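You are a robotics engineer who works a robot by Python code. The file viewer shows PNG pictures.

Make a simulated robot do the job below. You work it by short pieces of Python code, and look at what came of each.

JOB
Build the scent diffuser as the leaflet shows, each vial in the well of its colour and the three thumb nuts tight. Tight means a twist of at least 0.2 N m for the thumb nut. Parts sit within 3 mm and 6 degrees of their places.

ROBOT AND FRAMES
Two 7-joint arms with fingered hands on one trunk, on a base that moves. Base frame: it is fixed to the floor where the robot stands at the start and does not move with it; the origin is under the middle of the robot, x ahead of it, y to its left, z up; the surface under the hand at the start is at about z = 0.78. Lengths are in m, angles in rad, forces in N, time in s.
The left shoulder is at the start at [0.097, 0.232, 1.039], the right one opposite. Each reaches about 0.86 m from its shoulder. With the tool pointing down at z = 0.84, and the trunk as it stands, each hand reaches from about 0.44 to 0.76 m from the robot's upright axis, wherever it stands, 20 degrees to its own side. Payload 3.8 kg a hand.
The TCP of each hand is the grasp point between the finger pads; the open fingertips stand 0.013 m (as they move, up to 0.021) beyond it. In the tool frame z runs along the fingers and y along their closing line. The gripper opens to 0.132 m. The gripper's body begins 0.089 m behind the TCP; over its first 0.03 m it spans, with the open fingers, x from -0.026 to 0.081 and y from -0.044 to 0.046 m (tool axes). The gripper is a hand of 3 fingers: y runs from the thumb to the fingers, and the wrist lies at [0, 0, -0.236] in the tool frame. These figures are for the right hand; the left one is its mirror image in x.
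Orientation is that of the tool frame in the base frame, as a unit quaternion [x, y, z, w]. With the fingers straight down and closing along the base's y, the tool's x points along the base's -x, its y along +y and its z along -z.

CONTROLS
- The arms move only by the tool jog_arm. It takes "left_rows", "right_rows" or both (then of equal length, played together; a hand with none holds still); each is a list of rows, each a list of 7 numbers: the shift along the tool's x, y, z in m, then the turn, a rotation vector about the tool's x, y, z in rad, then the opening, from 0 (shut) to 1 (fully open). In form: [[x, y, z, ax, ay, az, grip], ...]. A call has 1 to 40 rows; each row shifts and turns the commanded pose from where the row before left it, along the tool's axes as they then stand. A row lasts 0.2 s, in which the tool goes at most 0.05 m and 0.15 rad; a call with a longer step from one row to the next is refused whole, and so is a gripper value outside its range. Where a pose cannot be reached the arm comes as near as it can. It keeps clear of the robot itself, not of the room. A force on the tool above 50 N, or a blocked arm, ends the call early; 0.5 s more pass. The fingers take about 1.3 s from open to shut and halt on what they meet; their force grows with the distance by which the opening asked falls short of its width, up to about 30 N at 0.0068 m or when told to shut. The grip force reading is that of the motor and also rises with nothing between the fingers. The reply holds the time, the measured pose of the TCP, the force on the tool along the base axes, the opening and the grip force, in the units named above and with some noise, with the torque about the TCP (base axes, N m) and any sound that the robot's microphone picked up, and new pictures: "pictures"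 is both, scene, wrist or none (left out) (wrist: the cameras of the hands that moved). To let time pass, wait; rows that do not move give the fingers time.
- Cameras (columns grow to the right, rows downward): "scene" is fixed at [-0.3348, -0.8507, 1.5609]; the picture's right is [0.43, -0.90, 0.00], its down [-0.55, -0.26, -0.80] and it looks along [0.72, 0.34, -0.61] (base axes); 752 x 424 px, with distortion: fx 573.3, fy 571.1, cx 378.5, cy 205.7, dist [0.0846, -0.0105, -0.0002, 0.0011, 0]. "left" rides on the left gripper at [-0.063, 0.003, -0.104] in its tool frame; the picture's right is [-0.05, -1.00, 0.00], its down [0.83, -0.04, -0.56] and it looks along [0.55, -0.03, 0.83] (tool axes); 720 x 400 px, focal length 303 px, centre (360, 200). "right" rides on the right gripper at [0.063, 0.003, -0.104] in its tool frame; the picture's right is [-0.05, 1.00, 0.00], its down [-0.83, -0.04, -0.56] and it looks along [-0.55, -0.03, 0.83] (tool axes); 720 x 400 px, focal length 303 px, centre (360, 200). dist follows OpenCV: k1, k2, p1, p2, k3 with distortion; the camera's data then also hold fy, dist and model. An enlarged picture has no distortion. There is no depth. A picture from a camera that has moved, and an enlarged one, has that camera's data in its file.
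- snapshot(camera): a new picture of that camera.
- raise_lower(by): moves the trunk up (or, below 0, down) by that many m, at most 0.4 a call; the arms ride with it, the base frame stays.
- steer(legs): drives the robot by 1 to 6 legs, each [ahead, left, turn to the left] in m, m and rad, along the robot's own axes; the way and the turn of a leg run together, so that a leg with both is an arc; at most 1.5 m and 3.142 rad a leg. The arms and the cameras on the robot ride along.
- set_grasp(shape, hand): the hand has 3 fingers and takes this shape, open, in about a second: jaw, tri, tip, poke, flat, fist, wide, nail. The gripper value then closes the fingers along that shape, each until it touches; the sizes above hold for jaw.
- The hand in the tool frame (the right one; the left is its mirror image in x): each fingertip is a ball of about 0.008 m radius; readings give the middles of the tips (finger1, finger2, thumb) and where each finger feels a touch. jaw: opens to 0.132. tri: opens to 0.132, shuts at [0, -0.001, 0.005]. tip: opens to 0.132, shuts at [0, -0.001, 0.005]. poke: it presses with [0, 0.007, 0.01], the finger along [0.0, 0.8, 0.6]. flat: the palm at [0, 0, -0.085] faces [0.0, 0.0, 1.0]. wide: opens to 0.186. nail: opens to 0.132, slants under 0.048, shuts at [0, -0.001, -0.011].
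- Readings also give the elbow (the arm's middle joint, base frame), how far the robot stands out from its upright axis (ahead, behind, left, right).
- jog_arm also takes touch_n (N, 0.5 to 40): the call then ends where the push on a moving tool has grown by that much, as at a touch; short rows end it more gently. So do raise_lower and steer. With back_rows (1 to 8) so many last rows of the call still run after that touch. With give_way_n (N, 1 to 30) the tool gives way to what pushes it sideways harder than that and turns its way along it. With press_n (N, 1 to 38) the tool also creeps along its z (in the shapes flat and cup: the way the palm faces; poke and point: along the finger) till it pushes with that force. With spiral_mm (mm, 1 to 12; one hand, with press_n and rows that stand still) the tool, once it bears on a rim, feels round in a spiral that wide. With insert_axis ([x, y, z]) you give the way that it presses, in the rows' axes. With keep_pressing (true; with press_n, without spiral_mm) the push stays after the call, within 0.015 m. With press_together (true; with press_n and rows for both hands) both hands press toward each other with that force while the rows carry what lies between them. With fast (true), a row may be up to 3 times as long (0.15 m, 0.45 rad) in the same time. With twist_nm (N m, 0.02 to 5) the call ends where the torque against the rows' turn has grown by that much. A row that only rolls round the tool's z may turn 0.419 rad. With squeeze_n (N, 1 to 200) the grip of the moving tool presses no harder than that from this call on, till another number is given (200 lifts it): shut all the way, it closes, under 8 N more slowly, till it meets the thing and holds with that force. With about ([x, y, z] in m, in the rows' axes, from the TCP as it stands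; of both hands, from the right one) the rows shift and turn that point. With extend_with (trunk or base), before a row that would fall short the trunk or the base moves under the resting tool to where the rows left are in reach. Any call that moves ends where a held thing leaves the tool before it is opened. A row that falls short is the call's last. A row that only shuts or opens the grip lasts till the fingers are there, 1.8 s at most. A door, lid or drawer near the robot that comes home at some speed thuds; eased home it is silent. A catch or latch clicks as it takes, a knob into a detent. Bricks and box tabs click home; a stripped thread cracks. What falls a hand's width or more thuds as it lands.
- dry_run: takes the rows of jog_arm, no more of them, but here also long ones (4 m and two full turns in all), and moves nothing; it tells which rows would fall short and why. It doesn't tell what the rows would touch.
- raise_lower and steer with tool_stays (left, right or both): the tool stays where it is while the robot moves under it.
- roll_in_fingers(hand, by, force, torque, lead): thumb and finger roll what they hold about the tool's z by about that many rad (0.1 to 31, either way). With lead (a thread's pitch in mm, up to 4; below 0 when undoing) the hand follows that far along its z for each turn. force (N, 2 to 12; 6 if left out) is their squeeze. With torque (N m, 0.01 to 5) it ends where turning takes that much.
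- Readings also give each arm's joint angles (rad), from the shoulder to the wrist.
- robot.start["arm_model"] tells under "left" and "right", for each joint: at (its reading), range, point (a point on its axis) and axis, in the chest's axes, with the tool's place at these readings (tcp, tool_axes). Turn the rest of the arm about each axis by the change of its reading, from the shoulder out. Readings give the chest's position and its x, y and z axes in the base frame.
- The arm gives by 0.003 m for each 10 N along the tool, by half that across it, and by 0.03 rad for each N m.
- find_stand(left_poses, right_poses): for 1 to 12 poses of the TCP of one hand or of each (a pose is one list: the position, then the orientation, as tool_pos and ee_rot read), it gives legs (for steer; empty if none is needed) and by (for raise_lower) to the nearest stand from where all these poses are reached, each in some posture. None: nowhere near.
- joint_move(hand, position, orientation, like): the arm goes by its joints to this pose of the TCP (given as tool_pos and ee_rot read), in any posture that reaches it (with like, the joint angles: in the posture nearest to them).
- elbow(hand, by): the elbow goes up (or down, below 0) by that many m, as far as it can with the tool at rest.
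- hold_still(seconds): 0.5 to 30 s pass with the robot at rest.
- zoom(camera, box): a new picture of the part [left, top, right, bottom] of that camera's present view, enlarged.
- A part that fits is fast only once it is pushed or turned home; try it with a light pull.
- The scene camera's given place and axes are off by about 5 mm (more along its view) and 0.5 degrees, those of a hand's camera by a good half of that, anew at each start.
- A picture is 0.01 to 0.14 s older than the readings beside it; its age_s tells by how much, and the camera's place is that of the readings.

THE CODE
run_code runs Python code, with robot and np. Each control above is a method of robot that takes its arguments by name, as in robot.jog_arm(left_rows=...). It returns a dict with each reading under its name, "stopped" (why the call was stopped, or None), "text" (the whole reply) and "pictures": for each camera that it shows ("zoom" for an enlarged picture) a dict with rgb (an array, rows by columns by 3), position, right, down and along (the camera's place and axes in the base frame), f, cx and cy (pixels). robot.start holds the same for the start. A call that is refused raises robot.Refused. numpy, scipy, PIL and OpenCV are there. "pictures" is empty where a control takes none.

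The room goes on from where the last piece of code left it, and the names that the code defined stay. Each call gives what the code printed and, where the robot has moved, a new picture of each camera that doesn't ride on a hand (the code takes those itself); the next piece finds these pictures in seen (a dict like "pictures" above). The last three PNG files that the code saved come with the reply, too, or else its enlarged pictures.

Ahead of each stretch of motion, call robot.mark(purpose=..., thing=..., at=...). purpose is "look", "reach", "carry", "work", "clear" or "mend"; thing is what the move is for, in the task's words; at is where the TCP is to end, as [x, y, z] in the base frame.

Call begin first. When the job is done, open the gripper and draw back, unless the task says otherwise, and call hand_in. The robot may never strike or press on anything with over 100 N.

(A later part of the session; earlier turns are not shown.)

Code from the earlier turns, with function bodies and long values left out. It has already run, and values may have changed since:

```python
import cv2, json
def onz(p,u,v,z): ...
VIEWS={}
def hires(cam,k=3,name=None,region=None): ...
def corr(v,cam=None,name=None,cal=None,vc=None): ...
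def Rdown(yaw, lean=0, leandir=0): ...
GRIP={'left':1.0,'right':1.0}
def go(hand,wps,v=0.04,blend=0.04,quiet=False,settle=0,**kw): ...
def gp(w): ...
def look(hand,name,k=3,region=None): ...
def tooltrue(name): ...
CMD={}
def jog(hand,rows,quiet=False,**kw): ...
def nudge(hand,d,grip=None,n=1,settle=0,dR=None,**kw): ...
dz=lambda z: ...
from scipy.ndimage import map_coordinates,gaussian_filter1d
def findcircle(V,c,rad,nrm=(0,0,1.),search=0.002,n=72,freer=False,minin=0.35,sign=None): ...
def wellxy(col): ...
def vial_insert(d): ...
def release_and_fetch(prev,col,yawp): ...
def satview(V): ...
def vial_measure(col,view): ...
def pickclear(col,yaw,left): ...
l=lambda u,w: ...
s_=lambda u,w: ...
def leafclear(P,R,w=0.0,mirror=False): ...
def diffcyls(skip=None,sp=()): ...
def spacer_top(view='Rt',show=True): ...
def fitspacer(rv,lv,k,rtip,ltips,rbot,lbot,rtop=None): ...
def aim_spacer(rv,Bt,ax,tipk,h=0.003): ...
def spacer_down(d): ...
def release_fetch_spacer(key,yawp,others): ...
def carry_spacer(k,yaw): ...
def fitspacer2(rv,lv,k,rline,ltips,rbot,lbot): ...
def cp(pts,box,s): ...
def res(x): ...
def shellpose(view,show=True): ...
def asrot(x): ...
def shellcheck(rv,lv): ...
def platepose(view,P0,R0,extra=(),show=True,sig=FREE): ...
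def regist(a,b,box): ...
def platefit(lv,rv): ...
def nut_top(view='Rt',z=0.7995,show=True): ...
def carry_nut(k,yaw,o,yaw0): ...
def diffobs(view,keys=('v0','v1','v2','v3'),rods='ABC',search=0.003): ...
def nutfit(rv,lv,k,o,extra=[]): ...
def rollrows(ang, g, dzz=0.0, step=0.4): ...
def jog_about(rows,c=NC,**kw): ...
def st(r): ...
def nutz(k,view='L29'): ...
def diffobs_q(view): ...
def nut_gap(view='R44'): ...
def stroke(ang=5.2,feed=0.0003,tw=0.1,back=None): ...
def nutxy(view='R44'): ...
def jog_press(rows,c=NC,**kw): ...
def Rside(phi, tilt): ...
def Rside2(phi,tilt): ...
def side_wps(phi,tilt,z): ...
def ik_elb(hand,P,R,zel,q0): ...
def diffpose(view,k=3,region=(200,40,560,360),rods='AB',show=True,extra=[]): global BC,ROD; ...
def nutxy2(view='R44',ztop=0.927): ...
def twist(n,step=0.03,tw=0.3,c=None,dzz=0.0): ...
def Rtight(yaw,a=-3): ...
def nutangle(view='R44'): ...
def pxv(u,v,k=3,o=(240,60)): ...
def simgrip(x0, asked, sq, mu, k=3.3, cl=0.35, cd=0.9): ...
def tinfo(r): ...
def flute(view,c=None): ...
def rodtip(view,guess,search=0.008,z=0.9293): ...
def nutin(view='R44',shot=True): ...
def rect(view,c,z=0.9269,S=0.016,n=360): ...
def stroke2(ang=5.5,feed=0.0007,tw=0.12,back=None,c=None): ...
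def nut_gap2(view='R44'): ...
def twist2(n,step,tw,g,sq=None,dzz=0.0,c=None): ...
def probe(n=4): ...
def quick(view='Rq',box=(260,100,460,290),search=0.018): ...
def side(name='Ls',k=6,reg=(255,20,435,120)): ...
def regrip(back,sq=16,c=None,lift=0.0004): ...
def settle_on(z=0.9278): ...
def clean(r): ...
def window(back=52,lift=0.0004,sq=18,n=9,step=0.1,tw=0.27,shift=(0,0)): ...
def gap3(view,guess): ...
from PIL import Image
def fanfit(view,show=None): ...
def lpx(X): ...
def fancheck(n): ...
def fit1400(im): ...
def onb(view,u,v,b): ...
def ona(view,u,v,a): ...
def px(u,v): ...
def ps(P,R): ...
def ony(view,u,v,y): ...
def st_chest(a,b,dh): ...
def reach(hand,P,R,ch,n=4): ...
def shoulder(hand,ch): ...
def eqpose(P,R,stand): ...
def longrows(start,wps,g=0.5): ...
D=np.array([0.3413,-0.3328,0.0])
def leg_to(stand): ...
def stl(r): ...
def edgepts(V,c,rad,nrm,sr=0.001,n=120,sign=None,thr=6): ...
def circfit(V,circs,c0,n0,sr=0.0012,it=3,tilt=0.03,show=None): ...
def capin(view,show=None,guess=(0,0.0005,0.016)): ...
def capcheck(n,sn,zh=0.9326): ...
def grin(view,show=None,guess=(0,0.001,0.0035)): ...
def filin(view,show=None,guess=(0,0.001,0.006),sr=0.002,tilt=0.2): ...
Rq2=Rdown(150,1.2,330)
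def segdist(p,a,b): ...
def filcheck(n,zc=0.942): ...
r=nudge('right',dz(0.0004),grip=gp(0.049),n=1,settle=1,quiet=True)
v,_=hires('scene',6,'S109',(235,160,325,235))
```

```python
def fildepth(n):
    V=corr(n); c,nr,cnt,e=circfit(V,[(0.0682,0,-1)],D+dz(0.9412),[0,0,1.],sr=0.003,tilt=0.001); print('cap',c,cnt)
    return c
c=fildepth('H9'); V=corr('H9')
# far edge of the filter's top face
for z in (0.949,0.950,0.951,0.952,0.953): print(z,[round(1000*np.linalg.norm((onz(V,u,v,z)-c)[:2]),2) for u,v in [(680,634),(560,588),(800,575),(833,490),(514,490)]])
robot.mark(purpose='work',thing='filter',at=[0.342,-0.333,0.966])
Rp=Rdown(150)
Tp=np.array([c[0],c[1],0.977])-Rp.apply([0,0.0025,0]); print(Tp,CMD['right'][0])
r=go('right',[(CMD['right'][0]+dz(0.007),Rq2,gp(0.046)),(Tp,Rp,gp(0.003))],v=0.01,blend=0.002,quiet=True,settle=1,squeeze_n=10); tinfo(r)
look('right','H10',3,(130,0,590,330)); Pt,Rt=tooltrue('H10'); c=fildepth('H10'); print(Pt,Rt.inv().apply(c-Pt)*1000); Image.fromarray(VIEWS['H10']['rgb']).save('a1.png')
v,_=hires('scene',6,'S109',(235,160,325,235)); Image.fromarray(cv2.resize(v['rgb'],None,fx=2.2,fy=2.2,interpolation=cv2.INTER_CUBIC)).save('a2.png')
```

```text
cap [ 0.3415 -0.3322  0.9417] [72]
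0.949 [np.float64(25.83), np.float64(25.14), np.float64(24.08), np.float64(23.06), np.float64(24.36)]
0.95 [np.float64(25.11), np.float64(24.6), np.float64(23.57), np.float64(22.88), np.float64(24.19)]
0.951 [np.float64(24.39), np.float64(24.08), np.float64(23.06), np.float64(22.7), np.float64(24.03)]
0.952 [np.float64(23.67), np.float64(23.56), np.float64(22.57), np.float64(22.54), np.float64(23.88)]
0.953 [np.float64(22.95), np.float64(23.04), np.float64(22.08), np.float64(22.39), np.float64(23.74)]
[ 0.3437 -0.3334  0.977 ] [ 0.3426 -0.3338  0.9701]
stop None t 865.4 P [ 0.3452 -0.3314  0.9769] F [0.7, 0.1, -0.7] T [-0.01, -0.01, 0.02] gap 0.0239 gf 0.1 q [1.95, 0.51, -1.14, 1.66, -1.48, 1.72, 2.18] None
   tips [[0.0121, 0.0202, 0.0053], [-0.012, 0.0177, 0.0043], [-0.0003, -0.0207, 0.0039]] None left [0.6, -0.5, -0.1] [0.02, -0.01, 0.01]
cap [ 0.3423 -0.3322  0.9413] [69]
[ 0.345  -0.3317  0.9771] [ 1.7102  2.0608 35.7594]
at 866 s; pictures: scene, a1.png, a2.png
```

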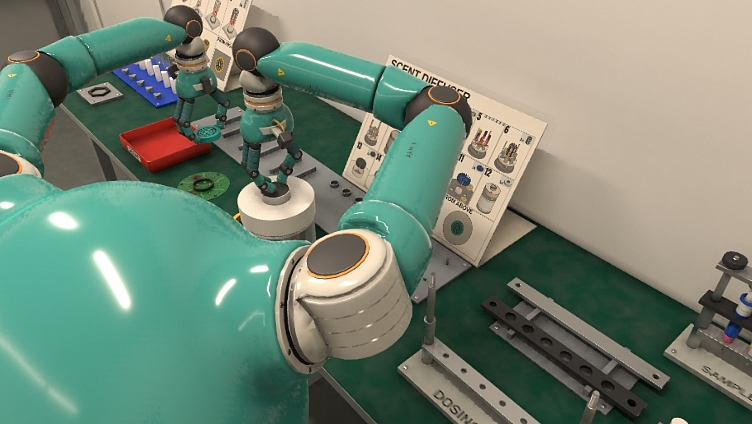

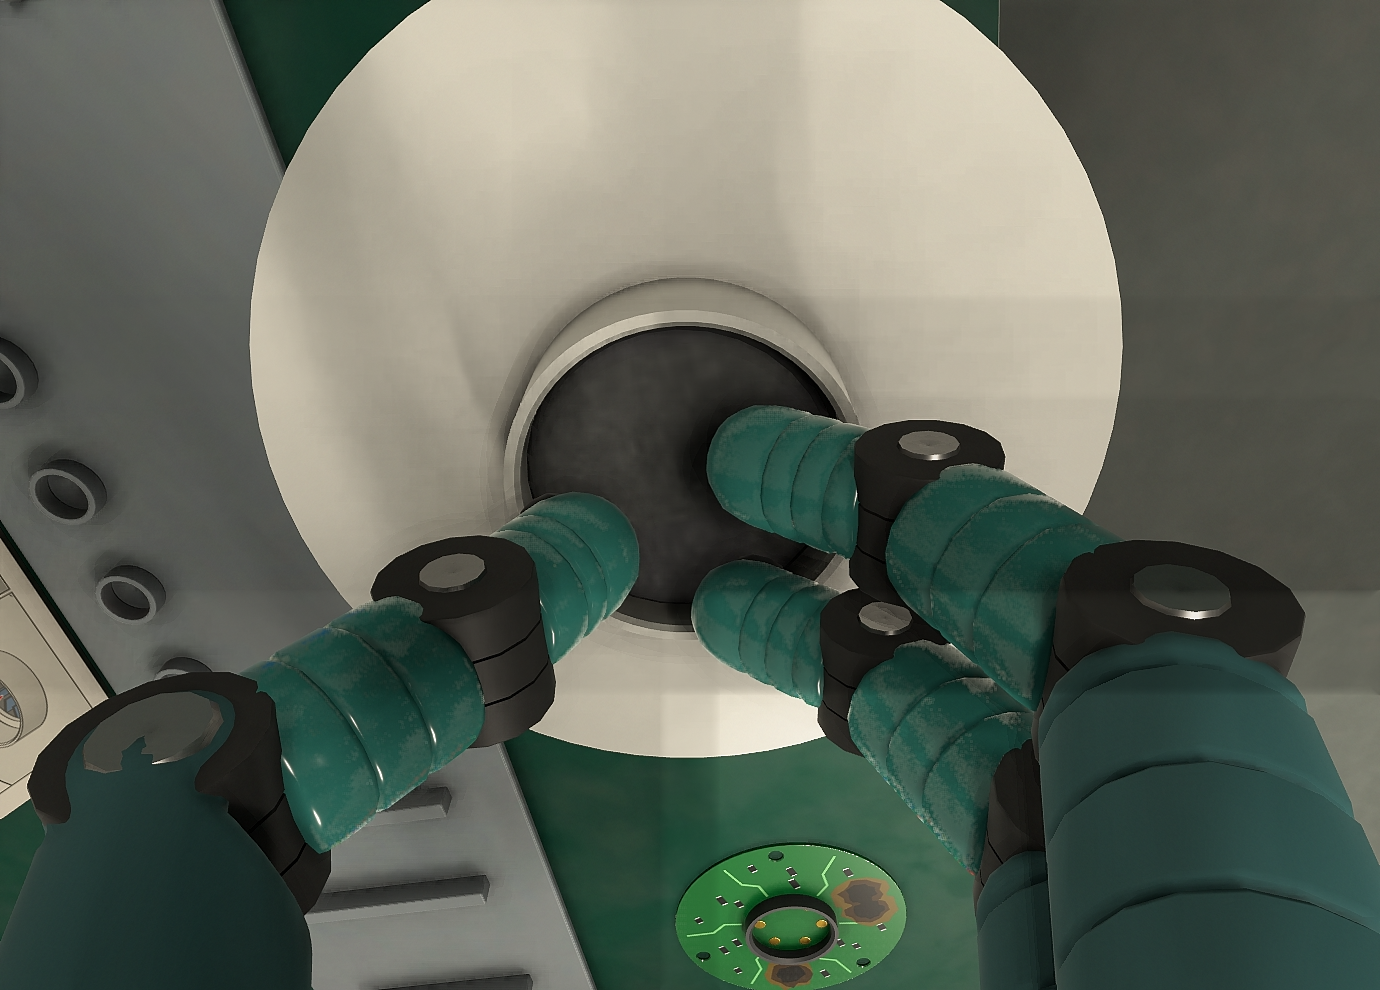

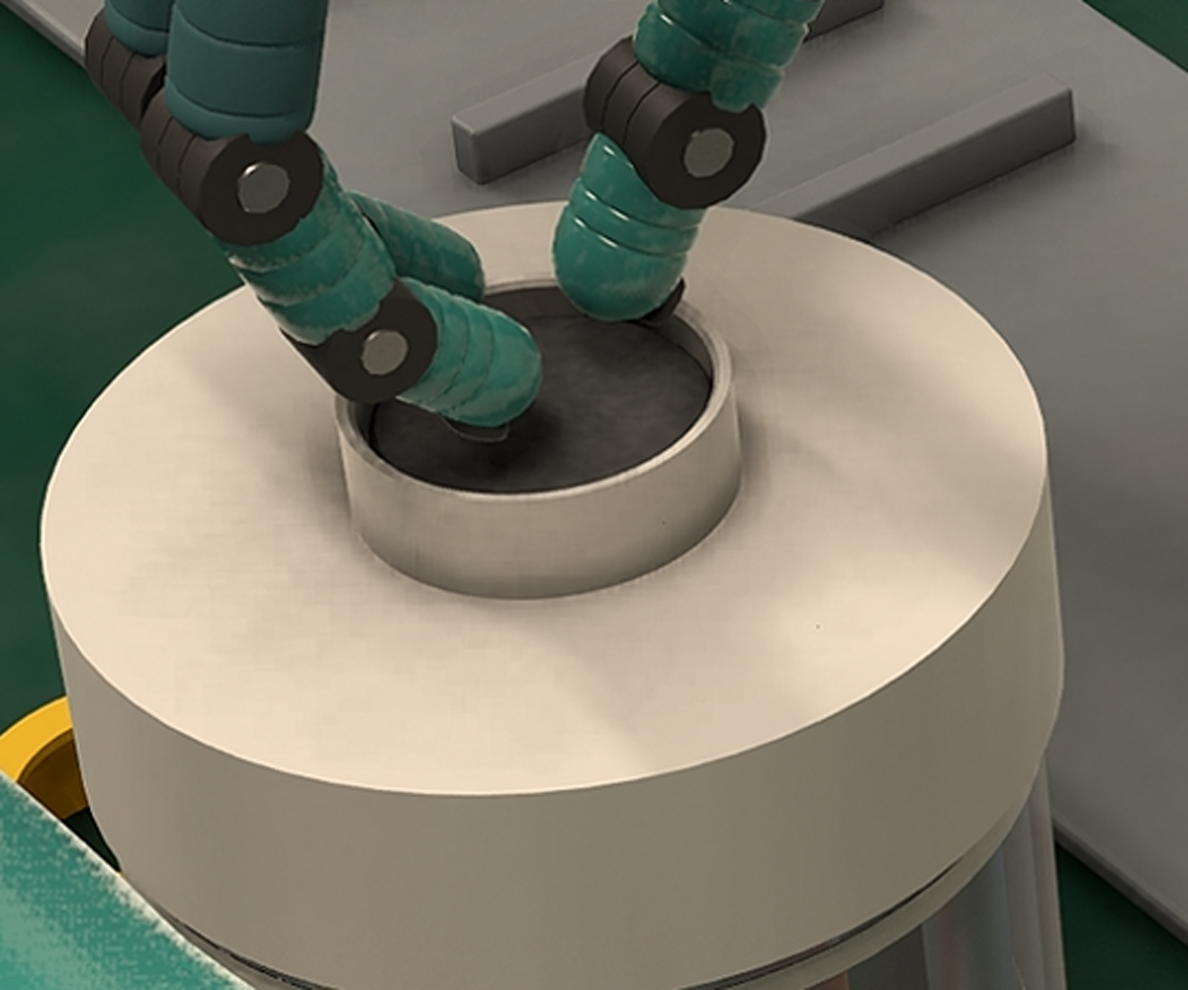

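```python
r=nudge('right',Rp.apply([0.0012,0,0]),n=1,settle=2,quiet=True); tinfo(r)
if r['right_finger_gap']<0.008:
    r=nudge('right',dz(-0.013),n=8,settle=1,quiet=True,touch_n=5); tinfo(r)
look('right','H11',3,(130,0,590,330)); Pt,Rt=tooltrue('H11'); c=fildepth('H11'); print(Pt,Rt.inv().apply(c-Pt)*1000); Image.fromarray(VIEWS['H11']['rgb']).save('a1.png')
v,_=hires('scene',6,'S109',(235,160,325,235)); Image.fromarray(cv2.resize(v['rgb'],None,fx=2.2,fy=2.2,interpolation=cv2.INTER_CUBIC)).save('a2.png')
```

```text
stop None t 867.1 P [ 0.3444 -0.332   0.975 ] F [0.4, 0.2, 0.6] T [-0.03, -0.05, -0.01] gap 0.0022 gf 0.1 q [1.95, 0.51, -1.14, 1.66, -1.48, 1.72, 2.19] None
   tips [[0.0118, 0.0103, 0.0051], [-0.0122, 0.0091, 0.0051], [-0.0009, -0.0095, 0.0043]] None left [0.1, -0.5, -0.5] [-0.04, 0.03, 0.04]
stop stopped in row 8 (right hand): the force on the tool changed by as much as was asked; the commanded pose now lies on the row's line, as far along as the tool got t 869.2 P [ 0.3435 -0.333   0.9697] F [0.9, 0.1, 1.6] T [-0.03, -0.04, 0.0] gap 0.0019 gf 0.0 q [1.94, 0.51, -1.15, 1.66, -1.5, 1.71, 2.19] None
   tips [[0.0126, 0.0094, 0.0053], [-0.0122, 0.0091, 0.0051], [-0.0009, -0.0095, 0.0043]] [None, None, [0.0008, -0.012, 0.0153]] left [-0.2, 0.6, 0.7] [0.03, 0.01, -0.02]
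cap [ 0.3413 -0.332   0.9418] [74]
[ 0.343  -0.3325  0.97  ] [ 0.4861  1.7607 28.2091]
at 869 s; pictures: scene, a1.png, a2.png
```

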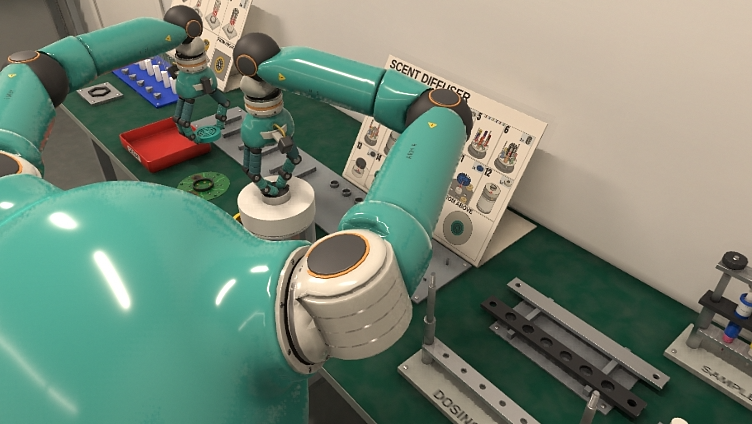

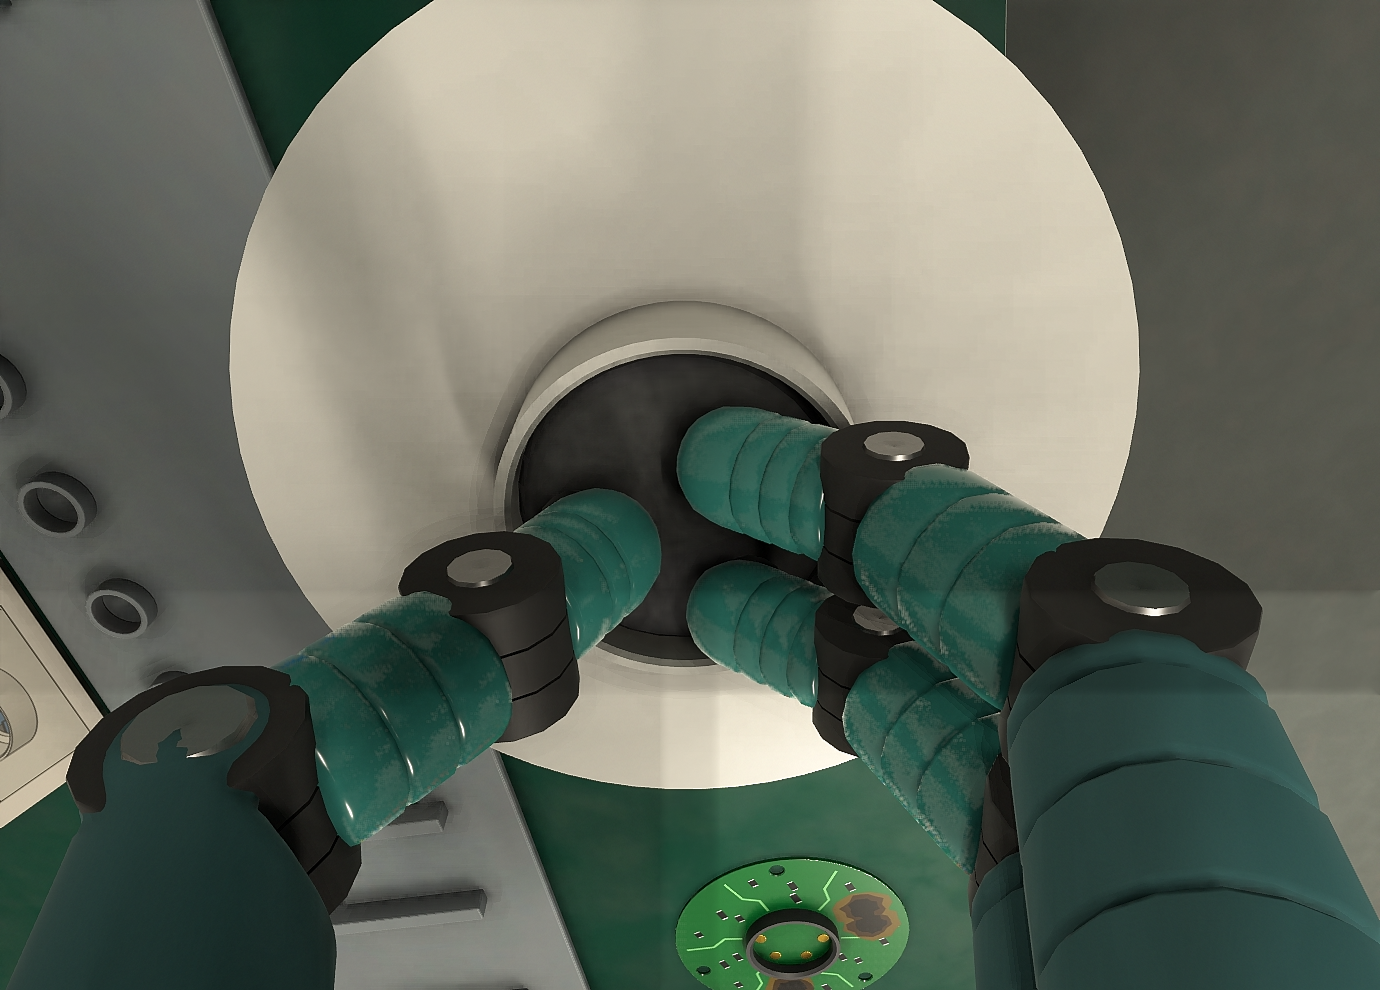

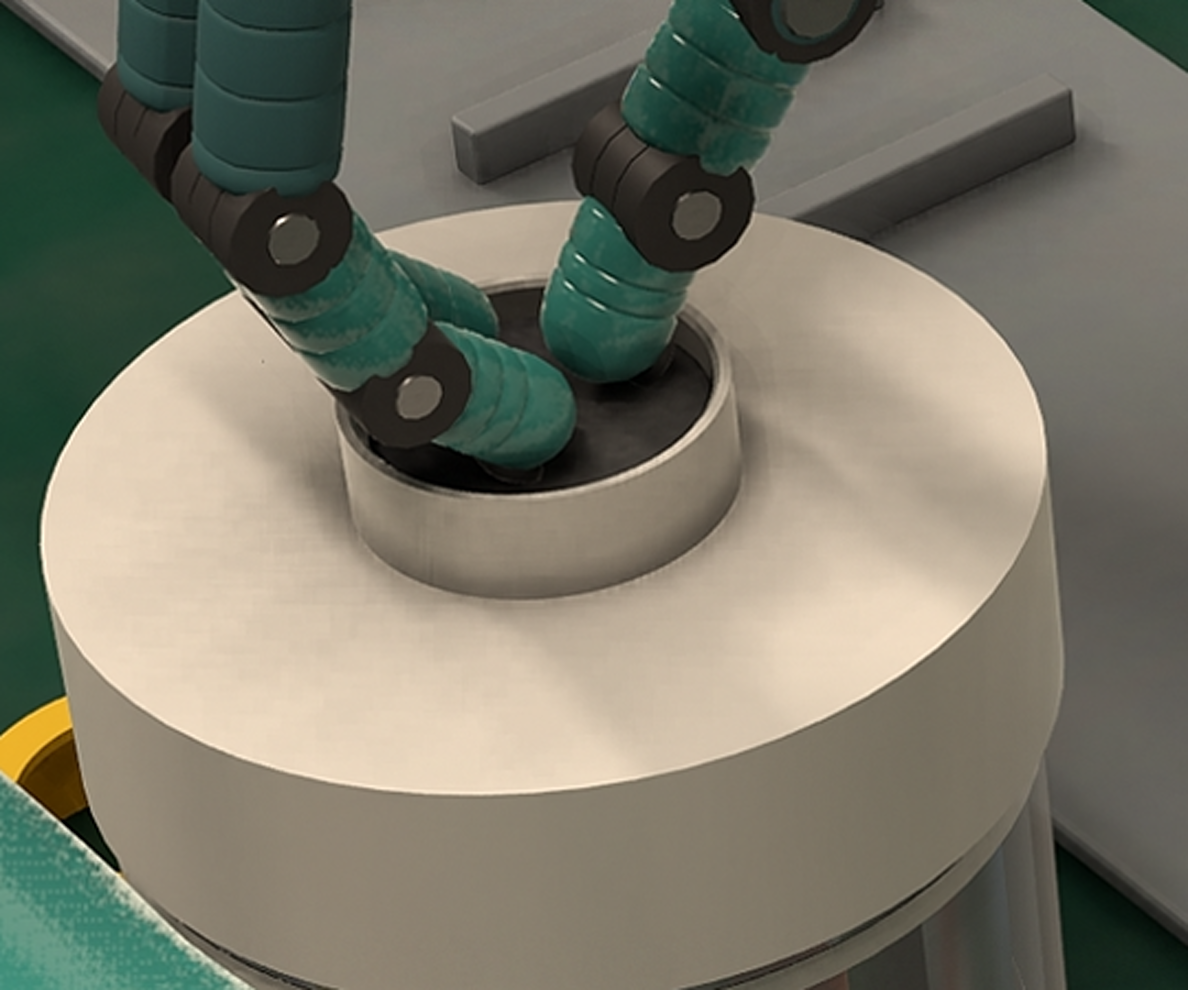

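```python
V=corr('C4'); c4,n4,_,_=capin('C4')
for h in (-0.001,0,0.001,0.002):
    f=findcircle(V,c4+n4*h,0.0242,nrm=n4,search=0.0006,minin=0.15); 
    print(h,round(1000*np.linalg.norm((onz(V,596,609,c4[2]+h)-c4)[:2]),2), 'hole top edge',round(1000*np.linalg.norm((onz(V,596,586,c4[2]+h)-c4)[:2]),2))
c_=VIEWS['C4']['rgb'][480:700,420:780]; Image.fromarray(cv2.resize(c_,None,fx=4,fy=4,interpolation=cv2.INTER_CUBIC)).save('a1.png')
c_=VIEWS['H9']['rgb'][320:690,470:890].astype(np.float32); c_=(255*(c_/255)**0.55).astype(np.uint8); Image.fromarray(cv2.resize(c_,None,fx=3.2,fy=3.2,interpolation=cv2.INTER_CUBIC)).save('a2.png')
c_=VIEWS['H11']['rgb'][320:690,470:890].astype(np.float32); c_=(255*(c_/255)**0.55).astype(np.uint8); Image.fromarray(cv2.resize(c_,None,fx=3.2,fy=3.2,interpolation=cv2.INTER_CUBIC)).save('a3.png')
```

```text
C4 cap top [0.8849 0.0428 0.845 ] n [-0.003  -0.0042  1.    ] | tool [-0.3093  0.7613 16.9088] [-0.0002 -0.0004 -1.    ] [73, 66, 120, 115] 0.095
-0.001 25.13 hole top edge 20.59
0 24.45 hole top edge 19.95
0.001 23.78 hole top edge 19.31
0.002 23.1 hole top edge 18.67
at 869 s; pictures: a1.png, a2.png, a3.png
```

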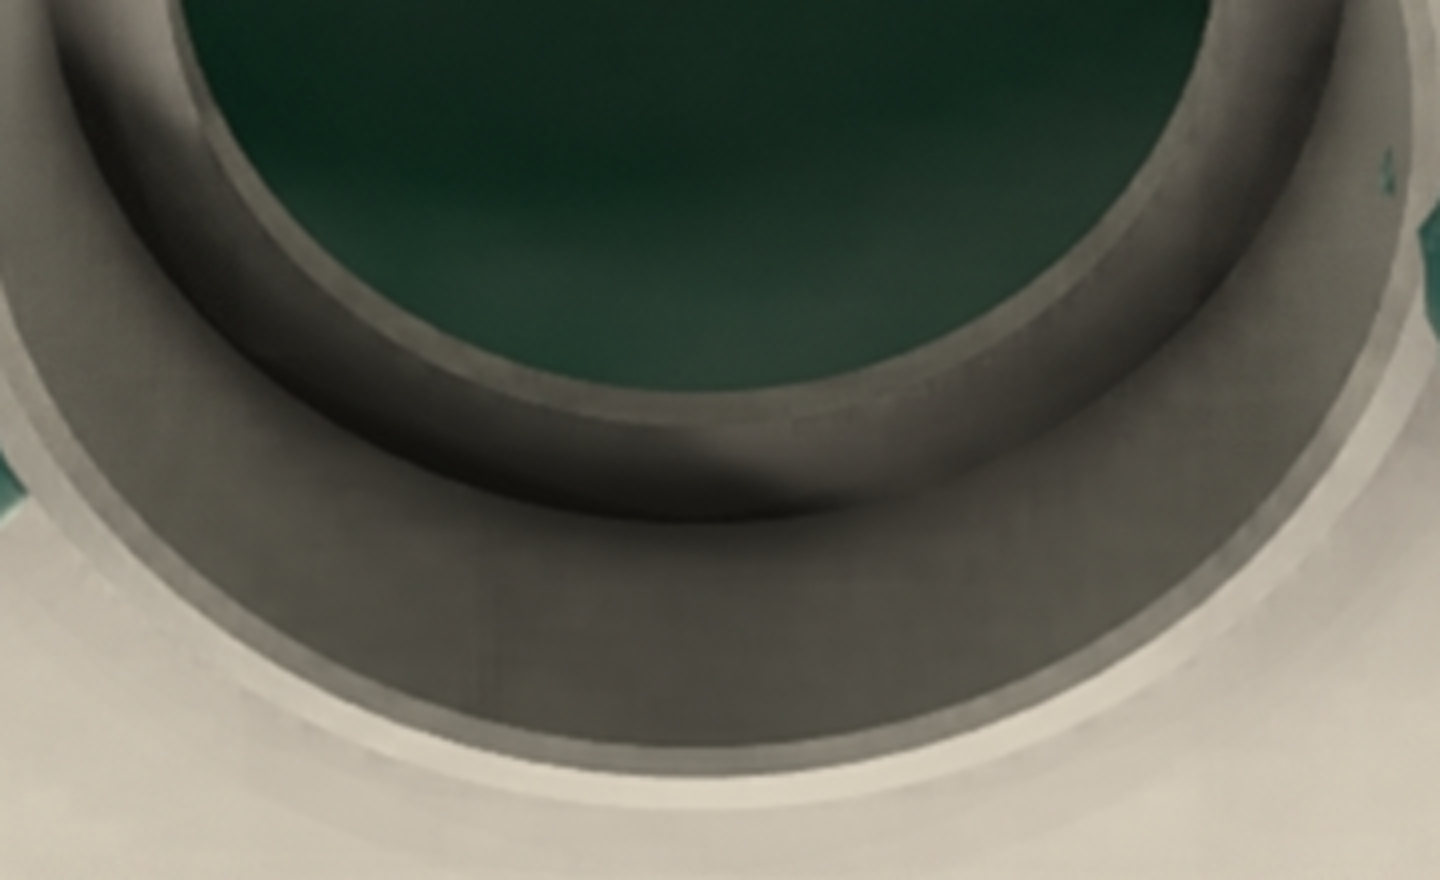

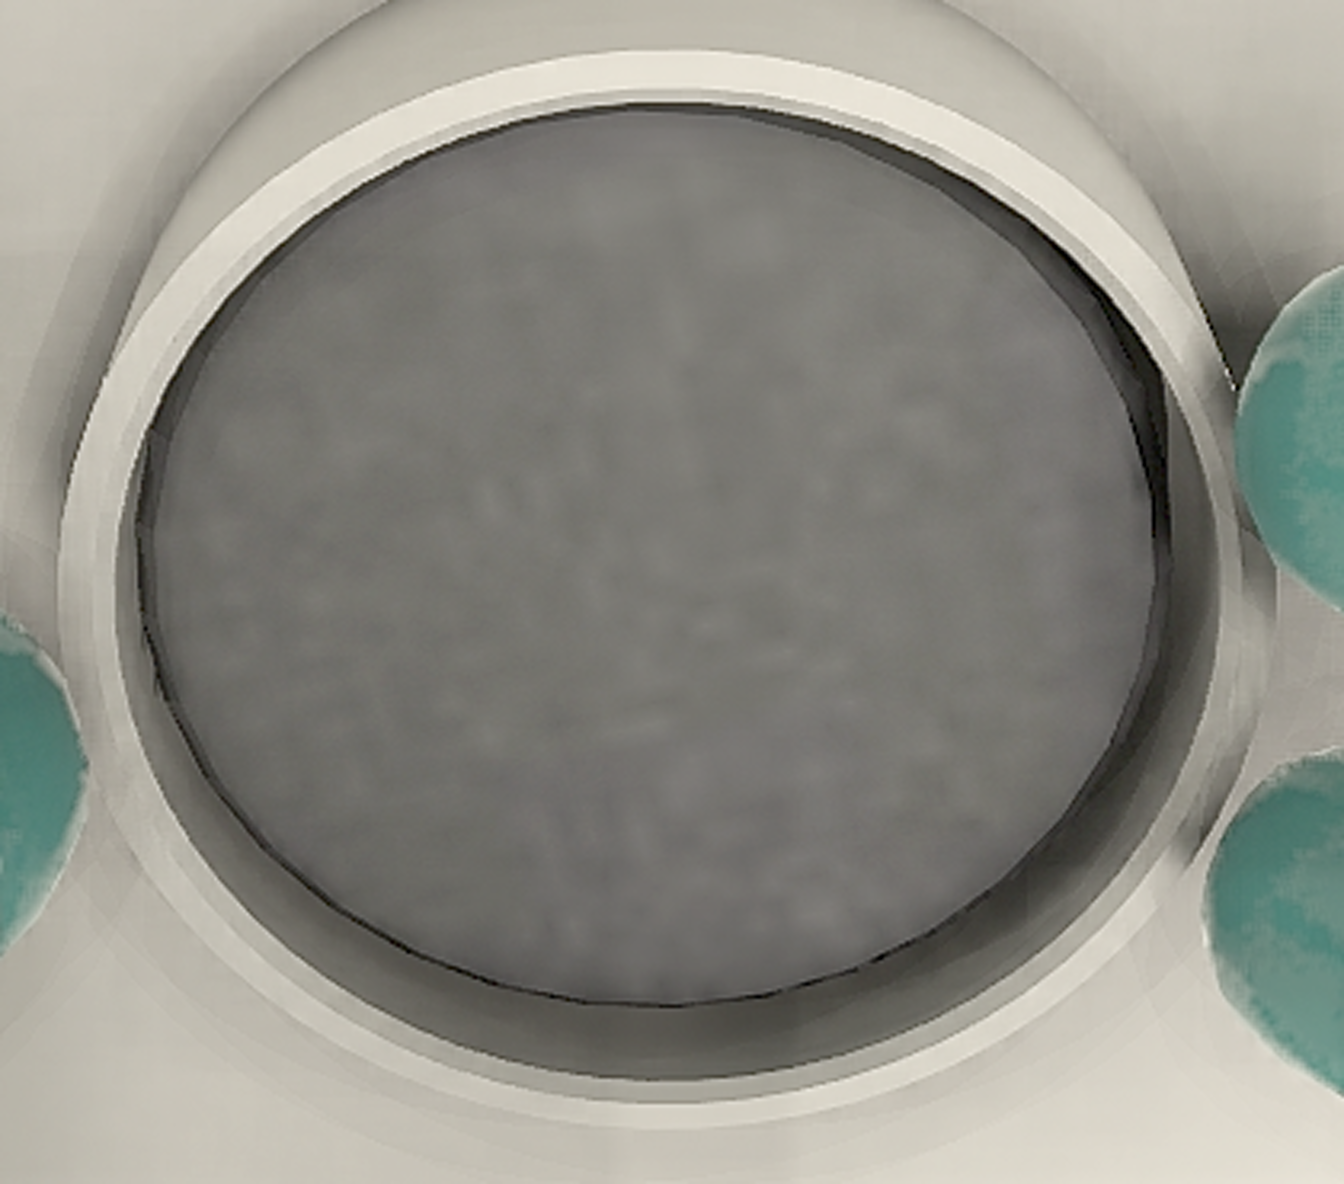

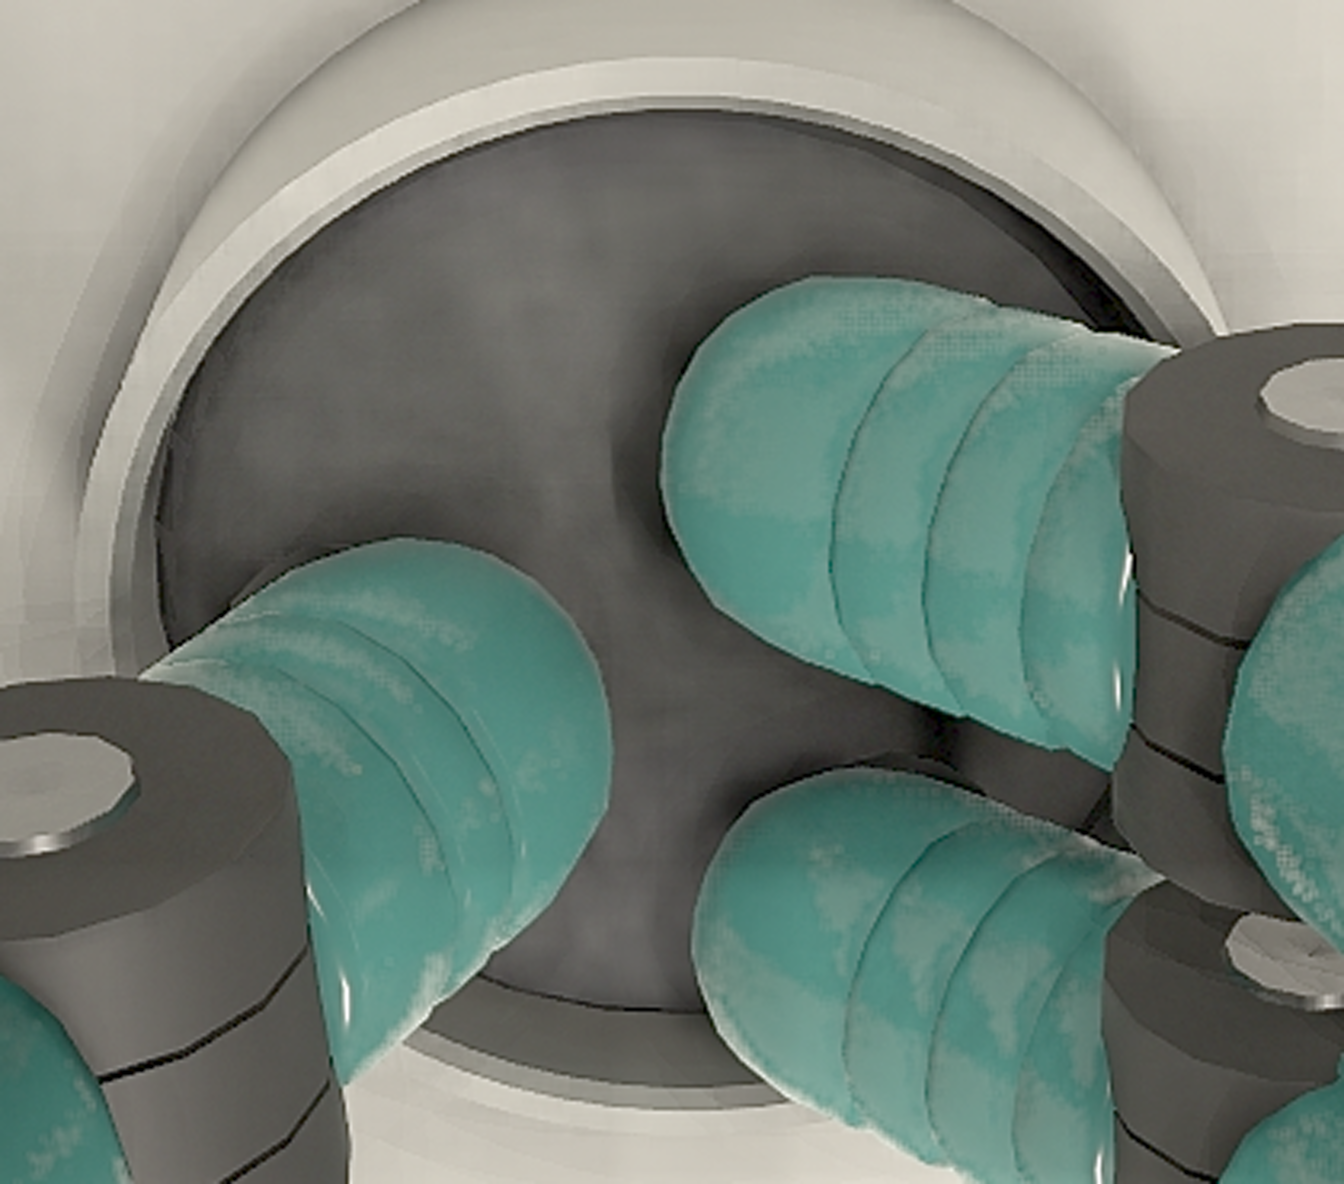

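```python
r=jog('right',[[0,0,0,0,0,0,GRIP['right']]]*8,quiet=True,press_n=10); tinfo(r); print(r['text'][-400:])
look('right','H12',3,(130,0,590,330)); Pt,Rt=tooltrue('H12'); c=fildepth('H12'); print(Pt,Rt.inv().apply(c-Pt)*1000)
c_=VIEWS['H12']['rgb'][320:690,470:890].astype(np.float32); c_=(255*(c_/255)**0.55).astype(np.uint8); Image.fromarray(cv2.resize(c_,None,fx=3.2,fy=3.2,interpolation=cv2.INTER_CUBIC)).save('a1.png')
v,_=hires('scene',6,'S110',(235,160,325,235)); Image.fromarray(cv2.resize(v['rgb'],None,fx=2.2,fy=2.2,interpolation=cv2.INTER_CUBIC)).save('a2.png')
```

```text
stop None t 871.3 P [ 0.3417 -0.3313  0.9688] F [0.4, -0.4, 14.4] T [-0.02, -0.01, 0.01] gap 0.0022 gf 0.0 q [1.94, 0.51, -1.15, 1.67, -1.5, 1.7, 2.19] None
   tips [[0.0118, 0.0101, 0.0064], [-0.0115, 0.0108, 0.0057], [-0.0009, -0.0095, 0.0043]] [[0.0128, 0.0089, 0.0153], [-0.0095, 0.0095, 0.0144], [0.0017, -0.012, 0.0145]] left [-0.6, 0.1, -0.7] [-0.04, -0.02, 0.01]
 1.67, -1.501, 1.703, 2.194]
right_elbow: [0.3455, -0.628, 1.1631]
right joints allow a turn about the tool's z of: [0.698, -5.061]
trunk travel left (down, up): [-0.425, 0.057]
robot x, y, heading: [-0.0693, -0.4299, 0.088]
stands out: [0.693, 0.28, 0.483, 0.314]
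chest position: [-0.0456, -0.4278, 1.1272]
chest axes: [[0.9354, 0.0848, -0.3432], [-0.0903, 0.9959, 0.0001], [0.3418, 0.0309, 0.9393]]
cap [ 0.3409 -0.3312  0.9411] [75]
[ 0.3417 -0.3315  0.969 ] [ 0.2716  0.8356 27.8901]
at 871 s; pictures: scene, a1.png, a2.png
```

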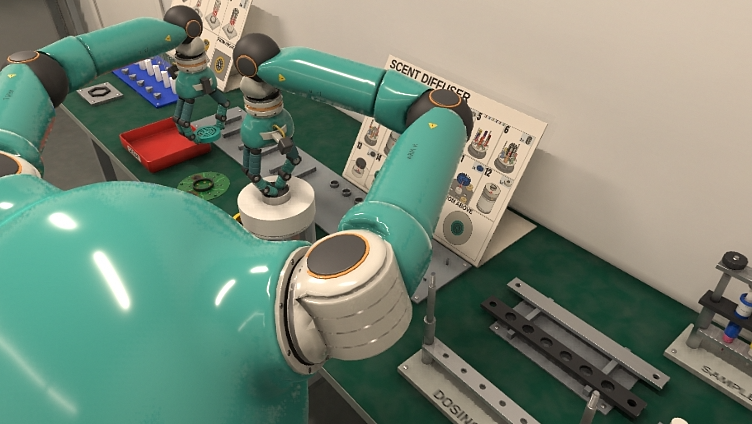

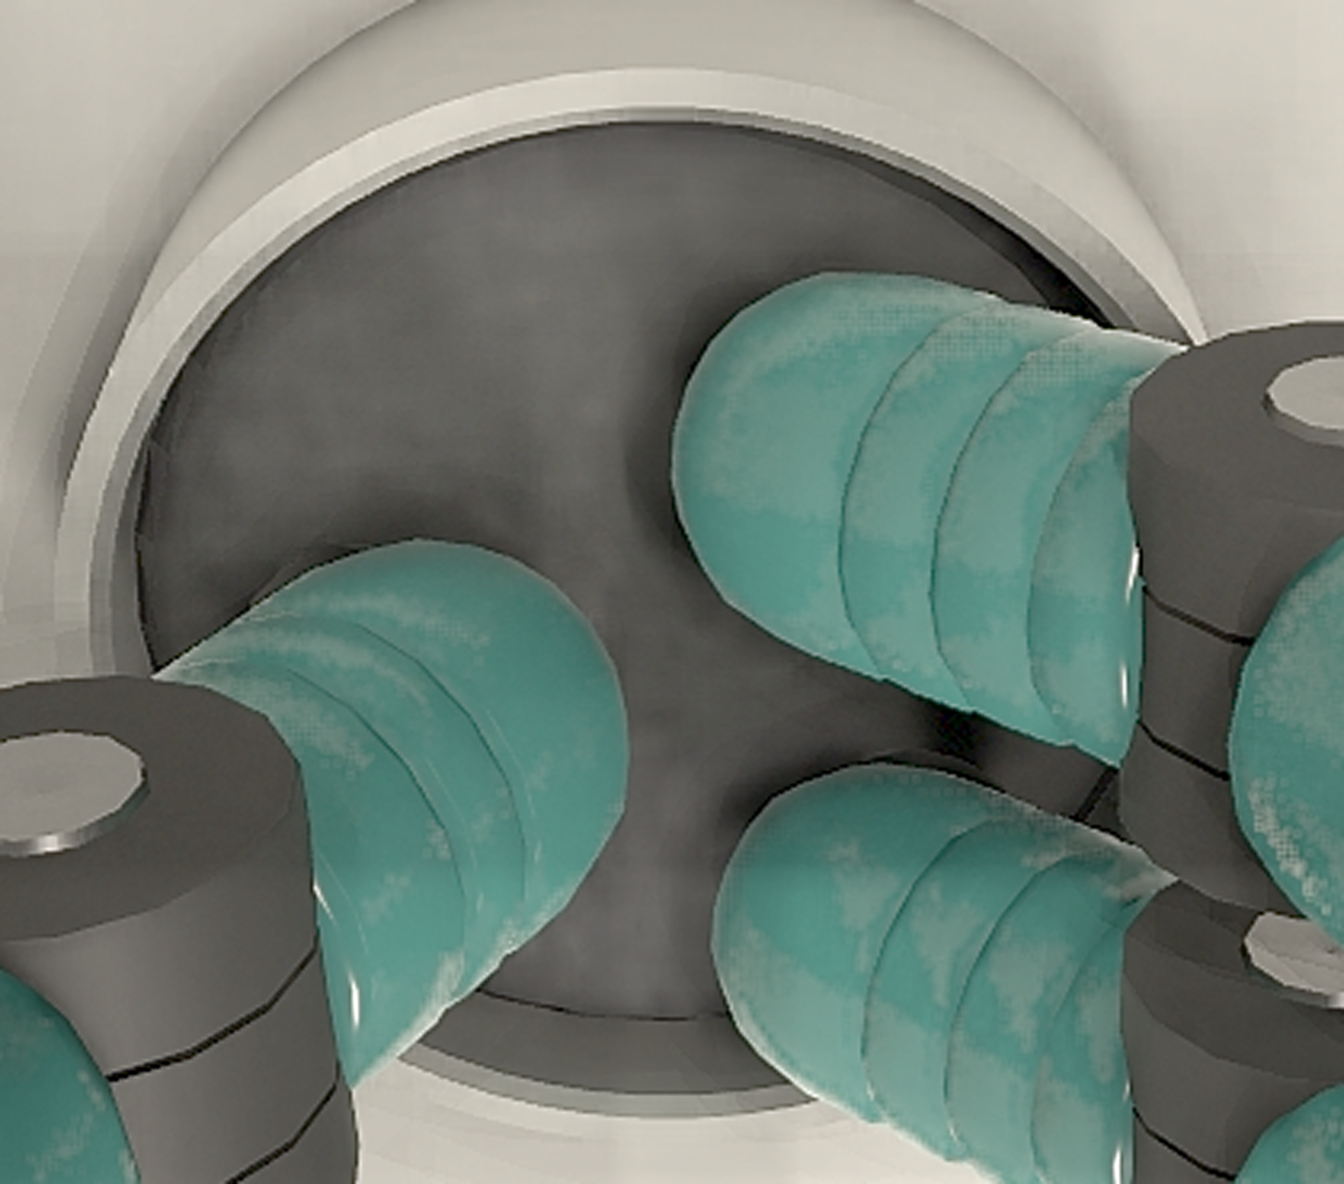

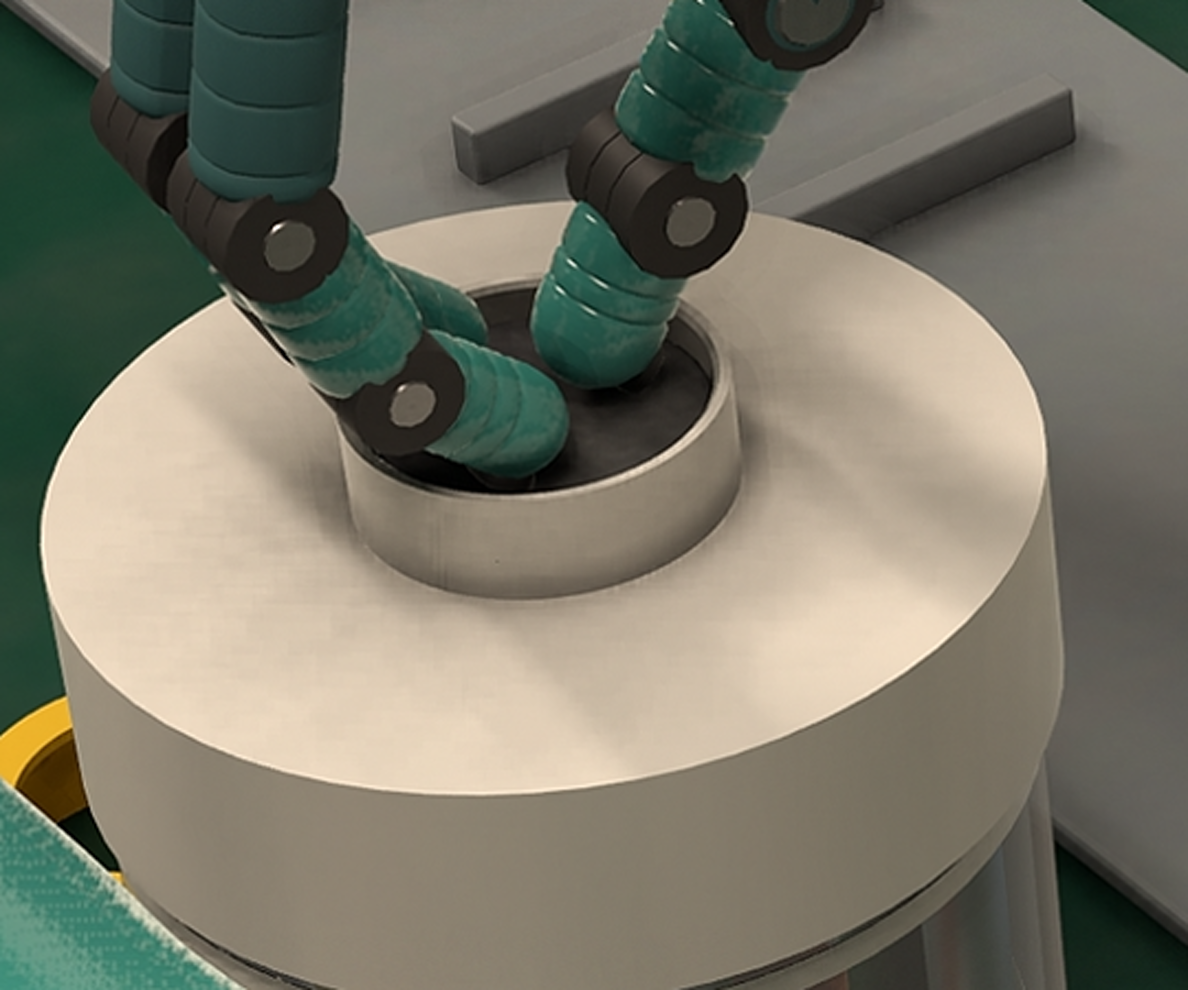

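```python
def prof(view,u,v0,v1,w=6):
    im=VIEWS[view]['rgb'].astype(np.float32)[v0:v1,u-w:u+w+1].mean(1); g=np.linalg.norm(gaussian_filter1d(im,0.8,axis=0,order=1),axis=1)
    pk=[i for i in range(1,len(g)-1) if g[i]>g[i-1] and g[i]>=g[i+1] and g[i]>1.2]
    return [(round(v0+i+0.5*(g[i-1]-g[i+1])/(g[i-1]-2*g[i]+g[i+1]),2),round(float(g[i]),1)) for i in pk]
print('H2 near',prof('H2',452,140,225),'far',prof('H2',465,580,610))
print('H9 near',prof('H9',678,290,370),'far',prof('H9',678,620,690))
print('H12 far',prof('H12',678,620,690))
print('C4 far',prof('C4',596,560,700))
c_=VIEWS['H2']['rgb'][140:260,330:570].astype(np.float32); c_=(255*(c_/255)**0.5).astype(np.uint8); Image.fromarray(cv2.resize(c_,None,fx=5.5,fy=5.5,interpolation=cv2.INTER_CUBIC)).save('a1.png')
c_=VIEWS['S102']['rgb'][100:270,180:380].astype(np.float32); c_=(255*(c_/255)**0.6).astype(np.uint8); Image.fromarray(cv2.resize(c_,None,fx=6,fy=6,interpolation=cv2.INTER_CUBIC)).save('a2.png')
```

```text
H2 near [(np.float32(140.97), 2.3), (np.float32(143.02), 1.7), (np.float32(152.86), 2.7), (np.float32(159.06), 19.5), (np.float32(164.12), 2.1), (np.float32(165.94), 1.8), (np.float32(172.28), 2.2), (np.float32(173.51), 1.9), (np.float32(177.67), 2.6), (np.float32(181.11), 2.2), (np.float32(186.58), 1.5), (np.float32(191.11), 9.5), (np.float32(193.27), 13.3), (np.float32(198.55), 3.3), (np.float32(206.93), 1.5), (np.float32(209.07), 1.6)] far [(np.float32(590.3), 2.1), (np.float32(591.59), 2.1), (np.float32(595.74), 44.4)]
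H9 near [(np.float32(294.92), 10.5), (np.float32(298.21), 24.5), (np.float32(301.03), 11.0), (np.float32(305.55), 5.8), (np.float32(326.3), 1.5), (np.float32(335.25), 52.4), (np.float32(347.13), 44.9), (np.float32(351.52), 105.8), (np.float32(354.61), 26.9), (np.float32(359.51), 4.2), (np.float32(363.12), 2.1)] far [(np.float32(623.67), 2.9), (np.float32(629.92), 3.0), (np.float32(632.94), 18.2), (np.float32(634.9), 18.3), (np.float32(646.77), 2.3), (np.float32(650.08), 5.7), (np.float32(657.35), 62.5), (np.float32(660.02), 4.6), (np.float32(664.63), 57.4), (np.float32(672.34), 15.9), (np.float32(681.95), 1.8), (np.float32(688.38), 6.9)]
H12 far [(np.float32(629.35), 2.5), (np.float32(634.33), 2.8), (np.float32(637.01), 14.2), (np.float32(638.95), 18.2), (np.float32(654.25), 4.2), (np.float32(657.88), 1.3), (np.float32(661.74), 48.0), (np.float32(669.11), 58.9), (np.float32(673.04), 1.7), (np.float32(680.06), 1.3), (np.float32(686.31), 3.5)]
C4 far [(np.float32(577.57), 18.6), (np.float32(580.68), 1.7), (np.float32(586.44), 3.1), (np.float32(594.03), 7.4), (np.float32(607.91), 2.9), (np.float32(610.63), 12.1), (np.float32(617.96), 4.7), (np.float32(625.22), 2.1), (np.float32(627.9), 1.7), (np.float32(662.3), 1.3), (np.float32(666.44), 30.1), (np.float32(669.72), 2.2), (np.float32(674.01), 59.5), (np.float32(681.82), 10.6), (np.float32(697.97), 3.7)]
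at 871 s; pictures: a1.png, a2.png
```

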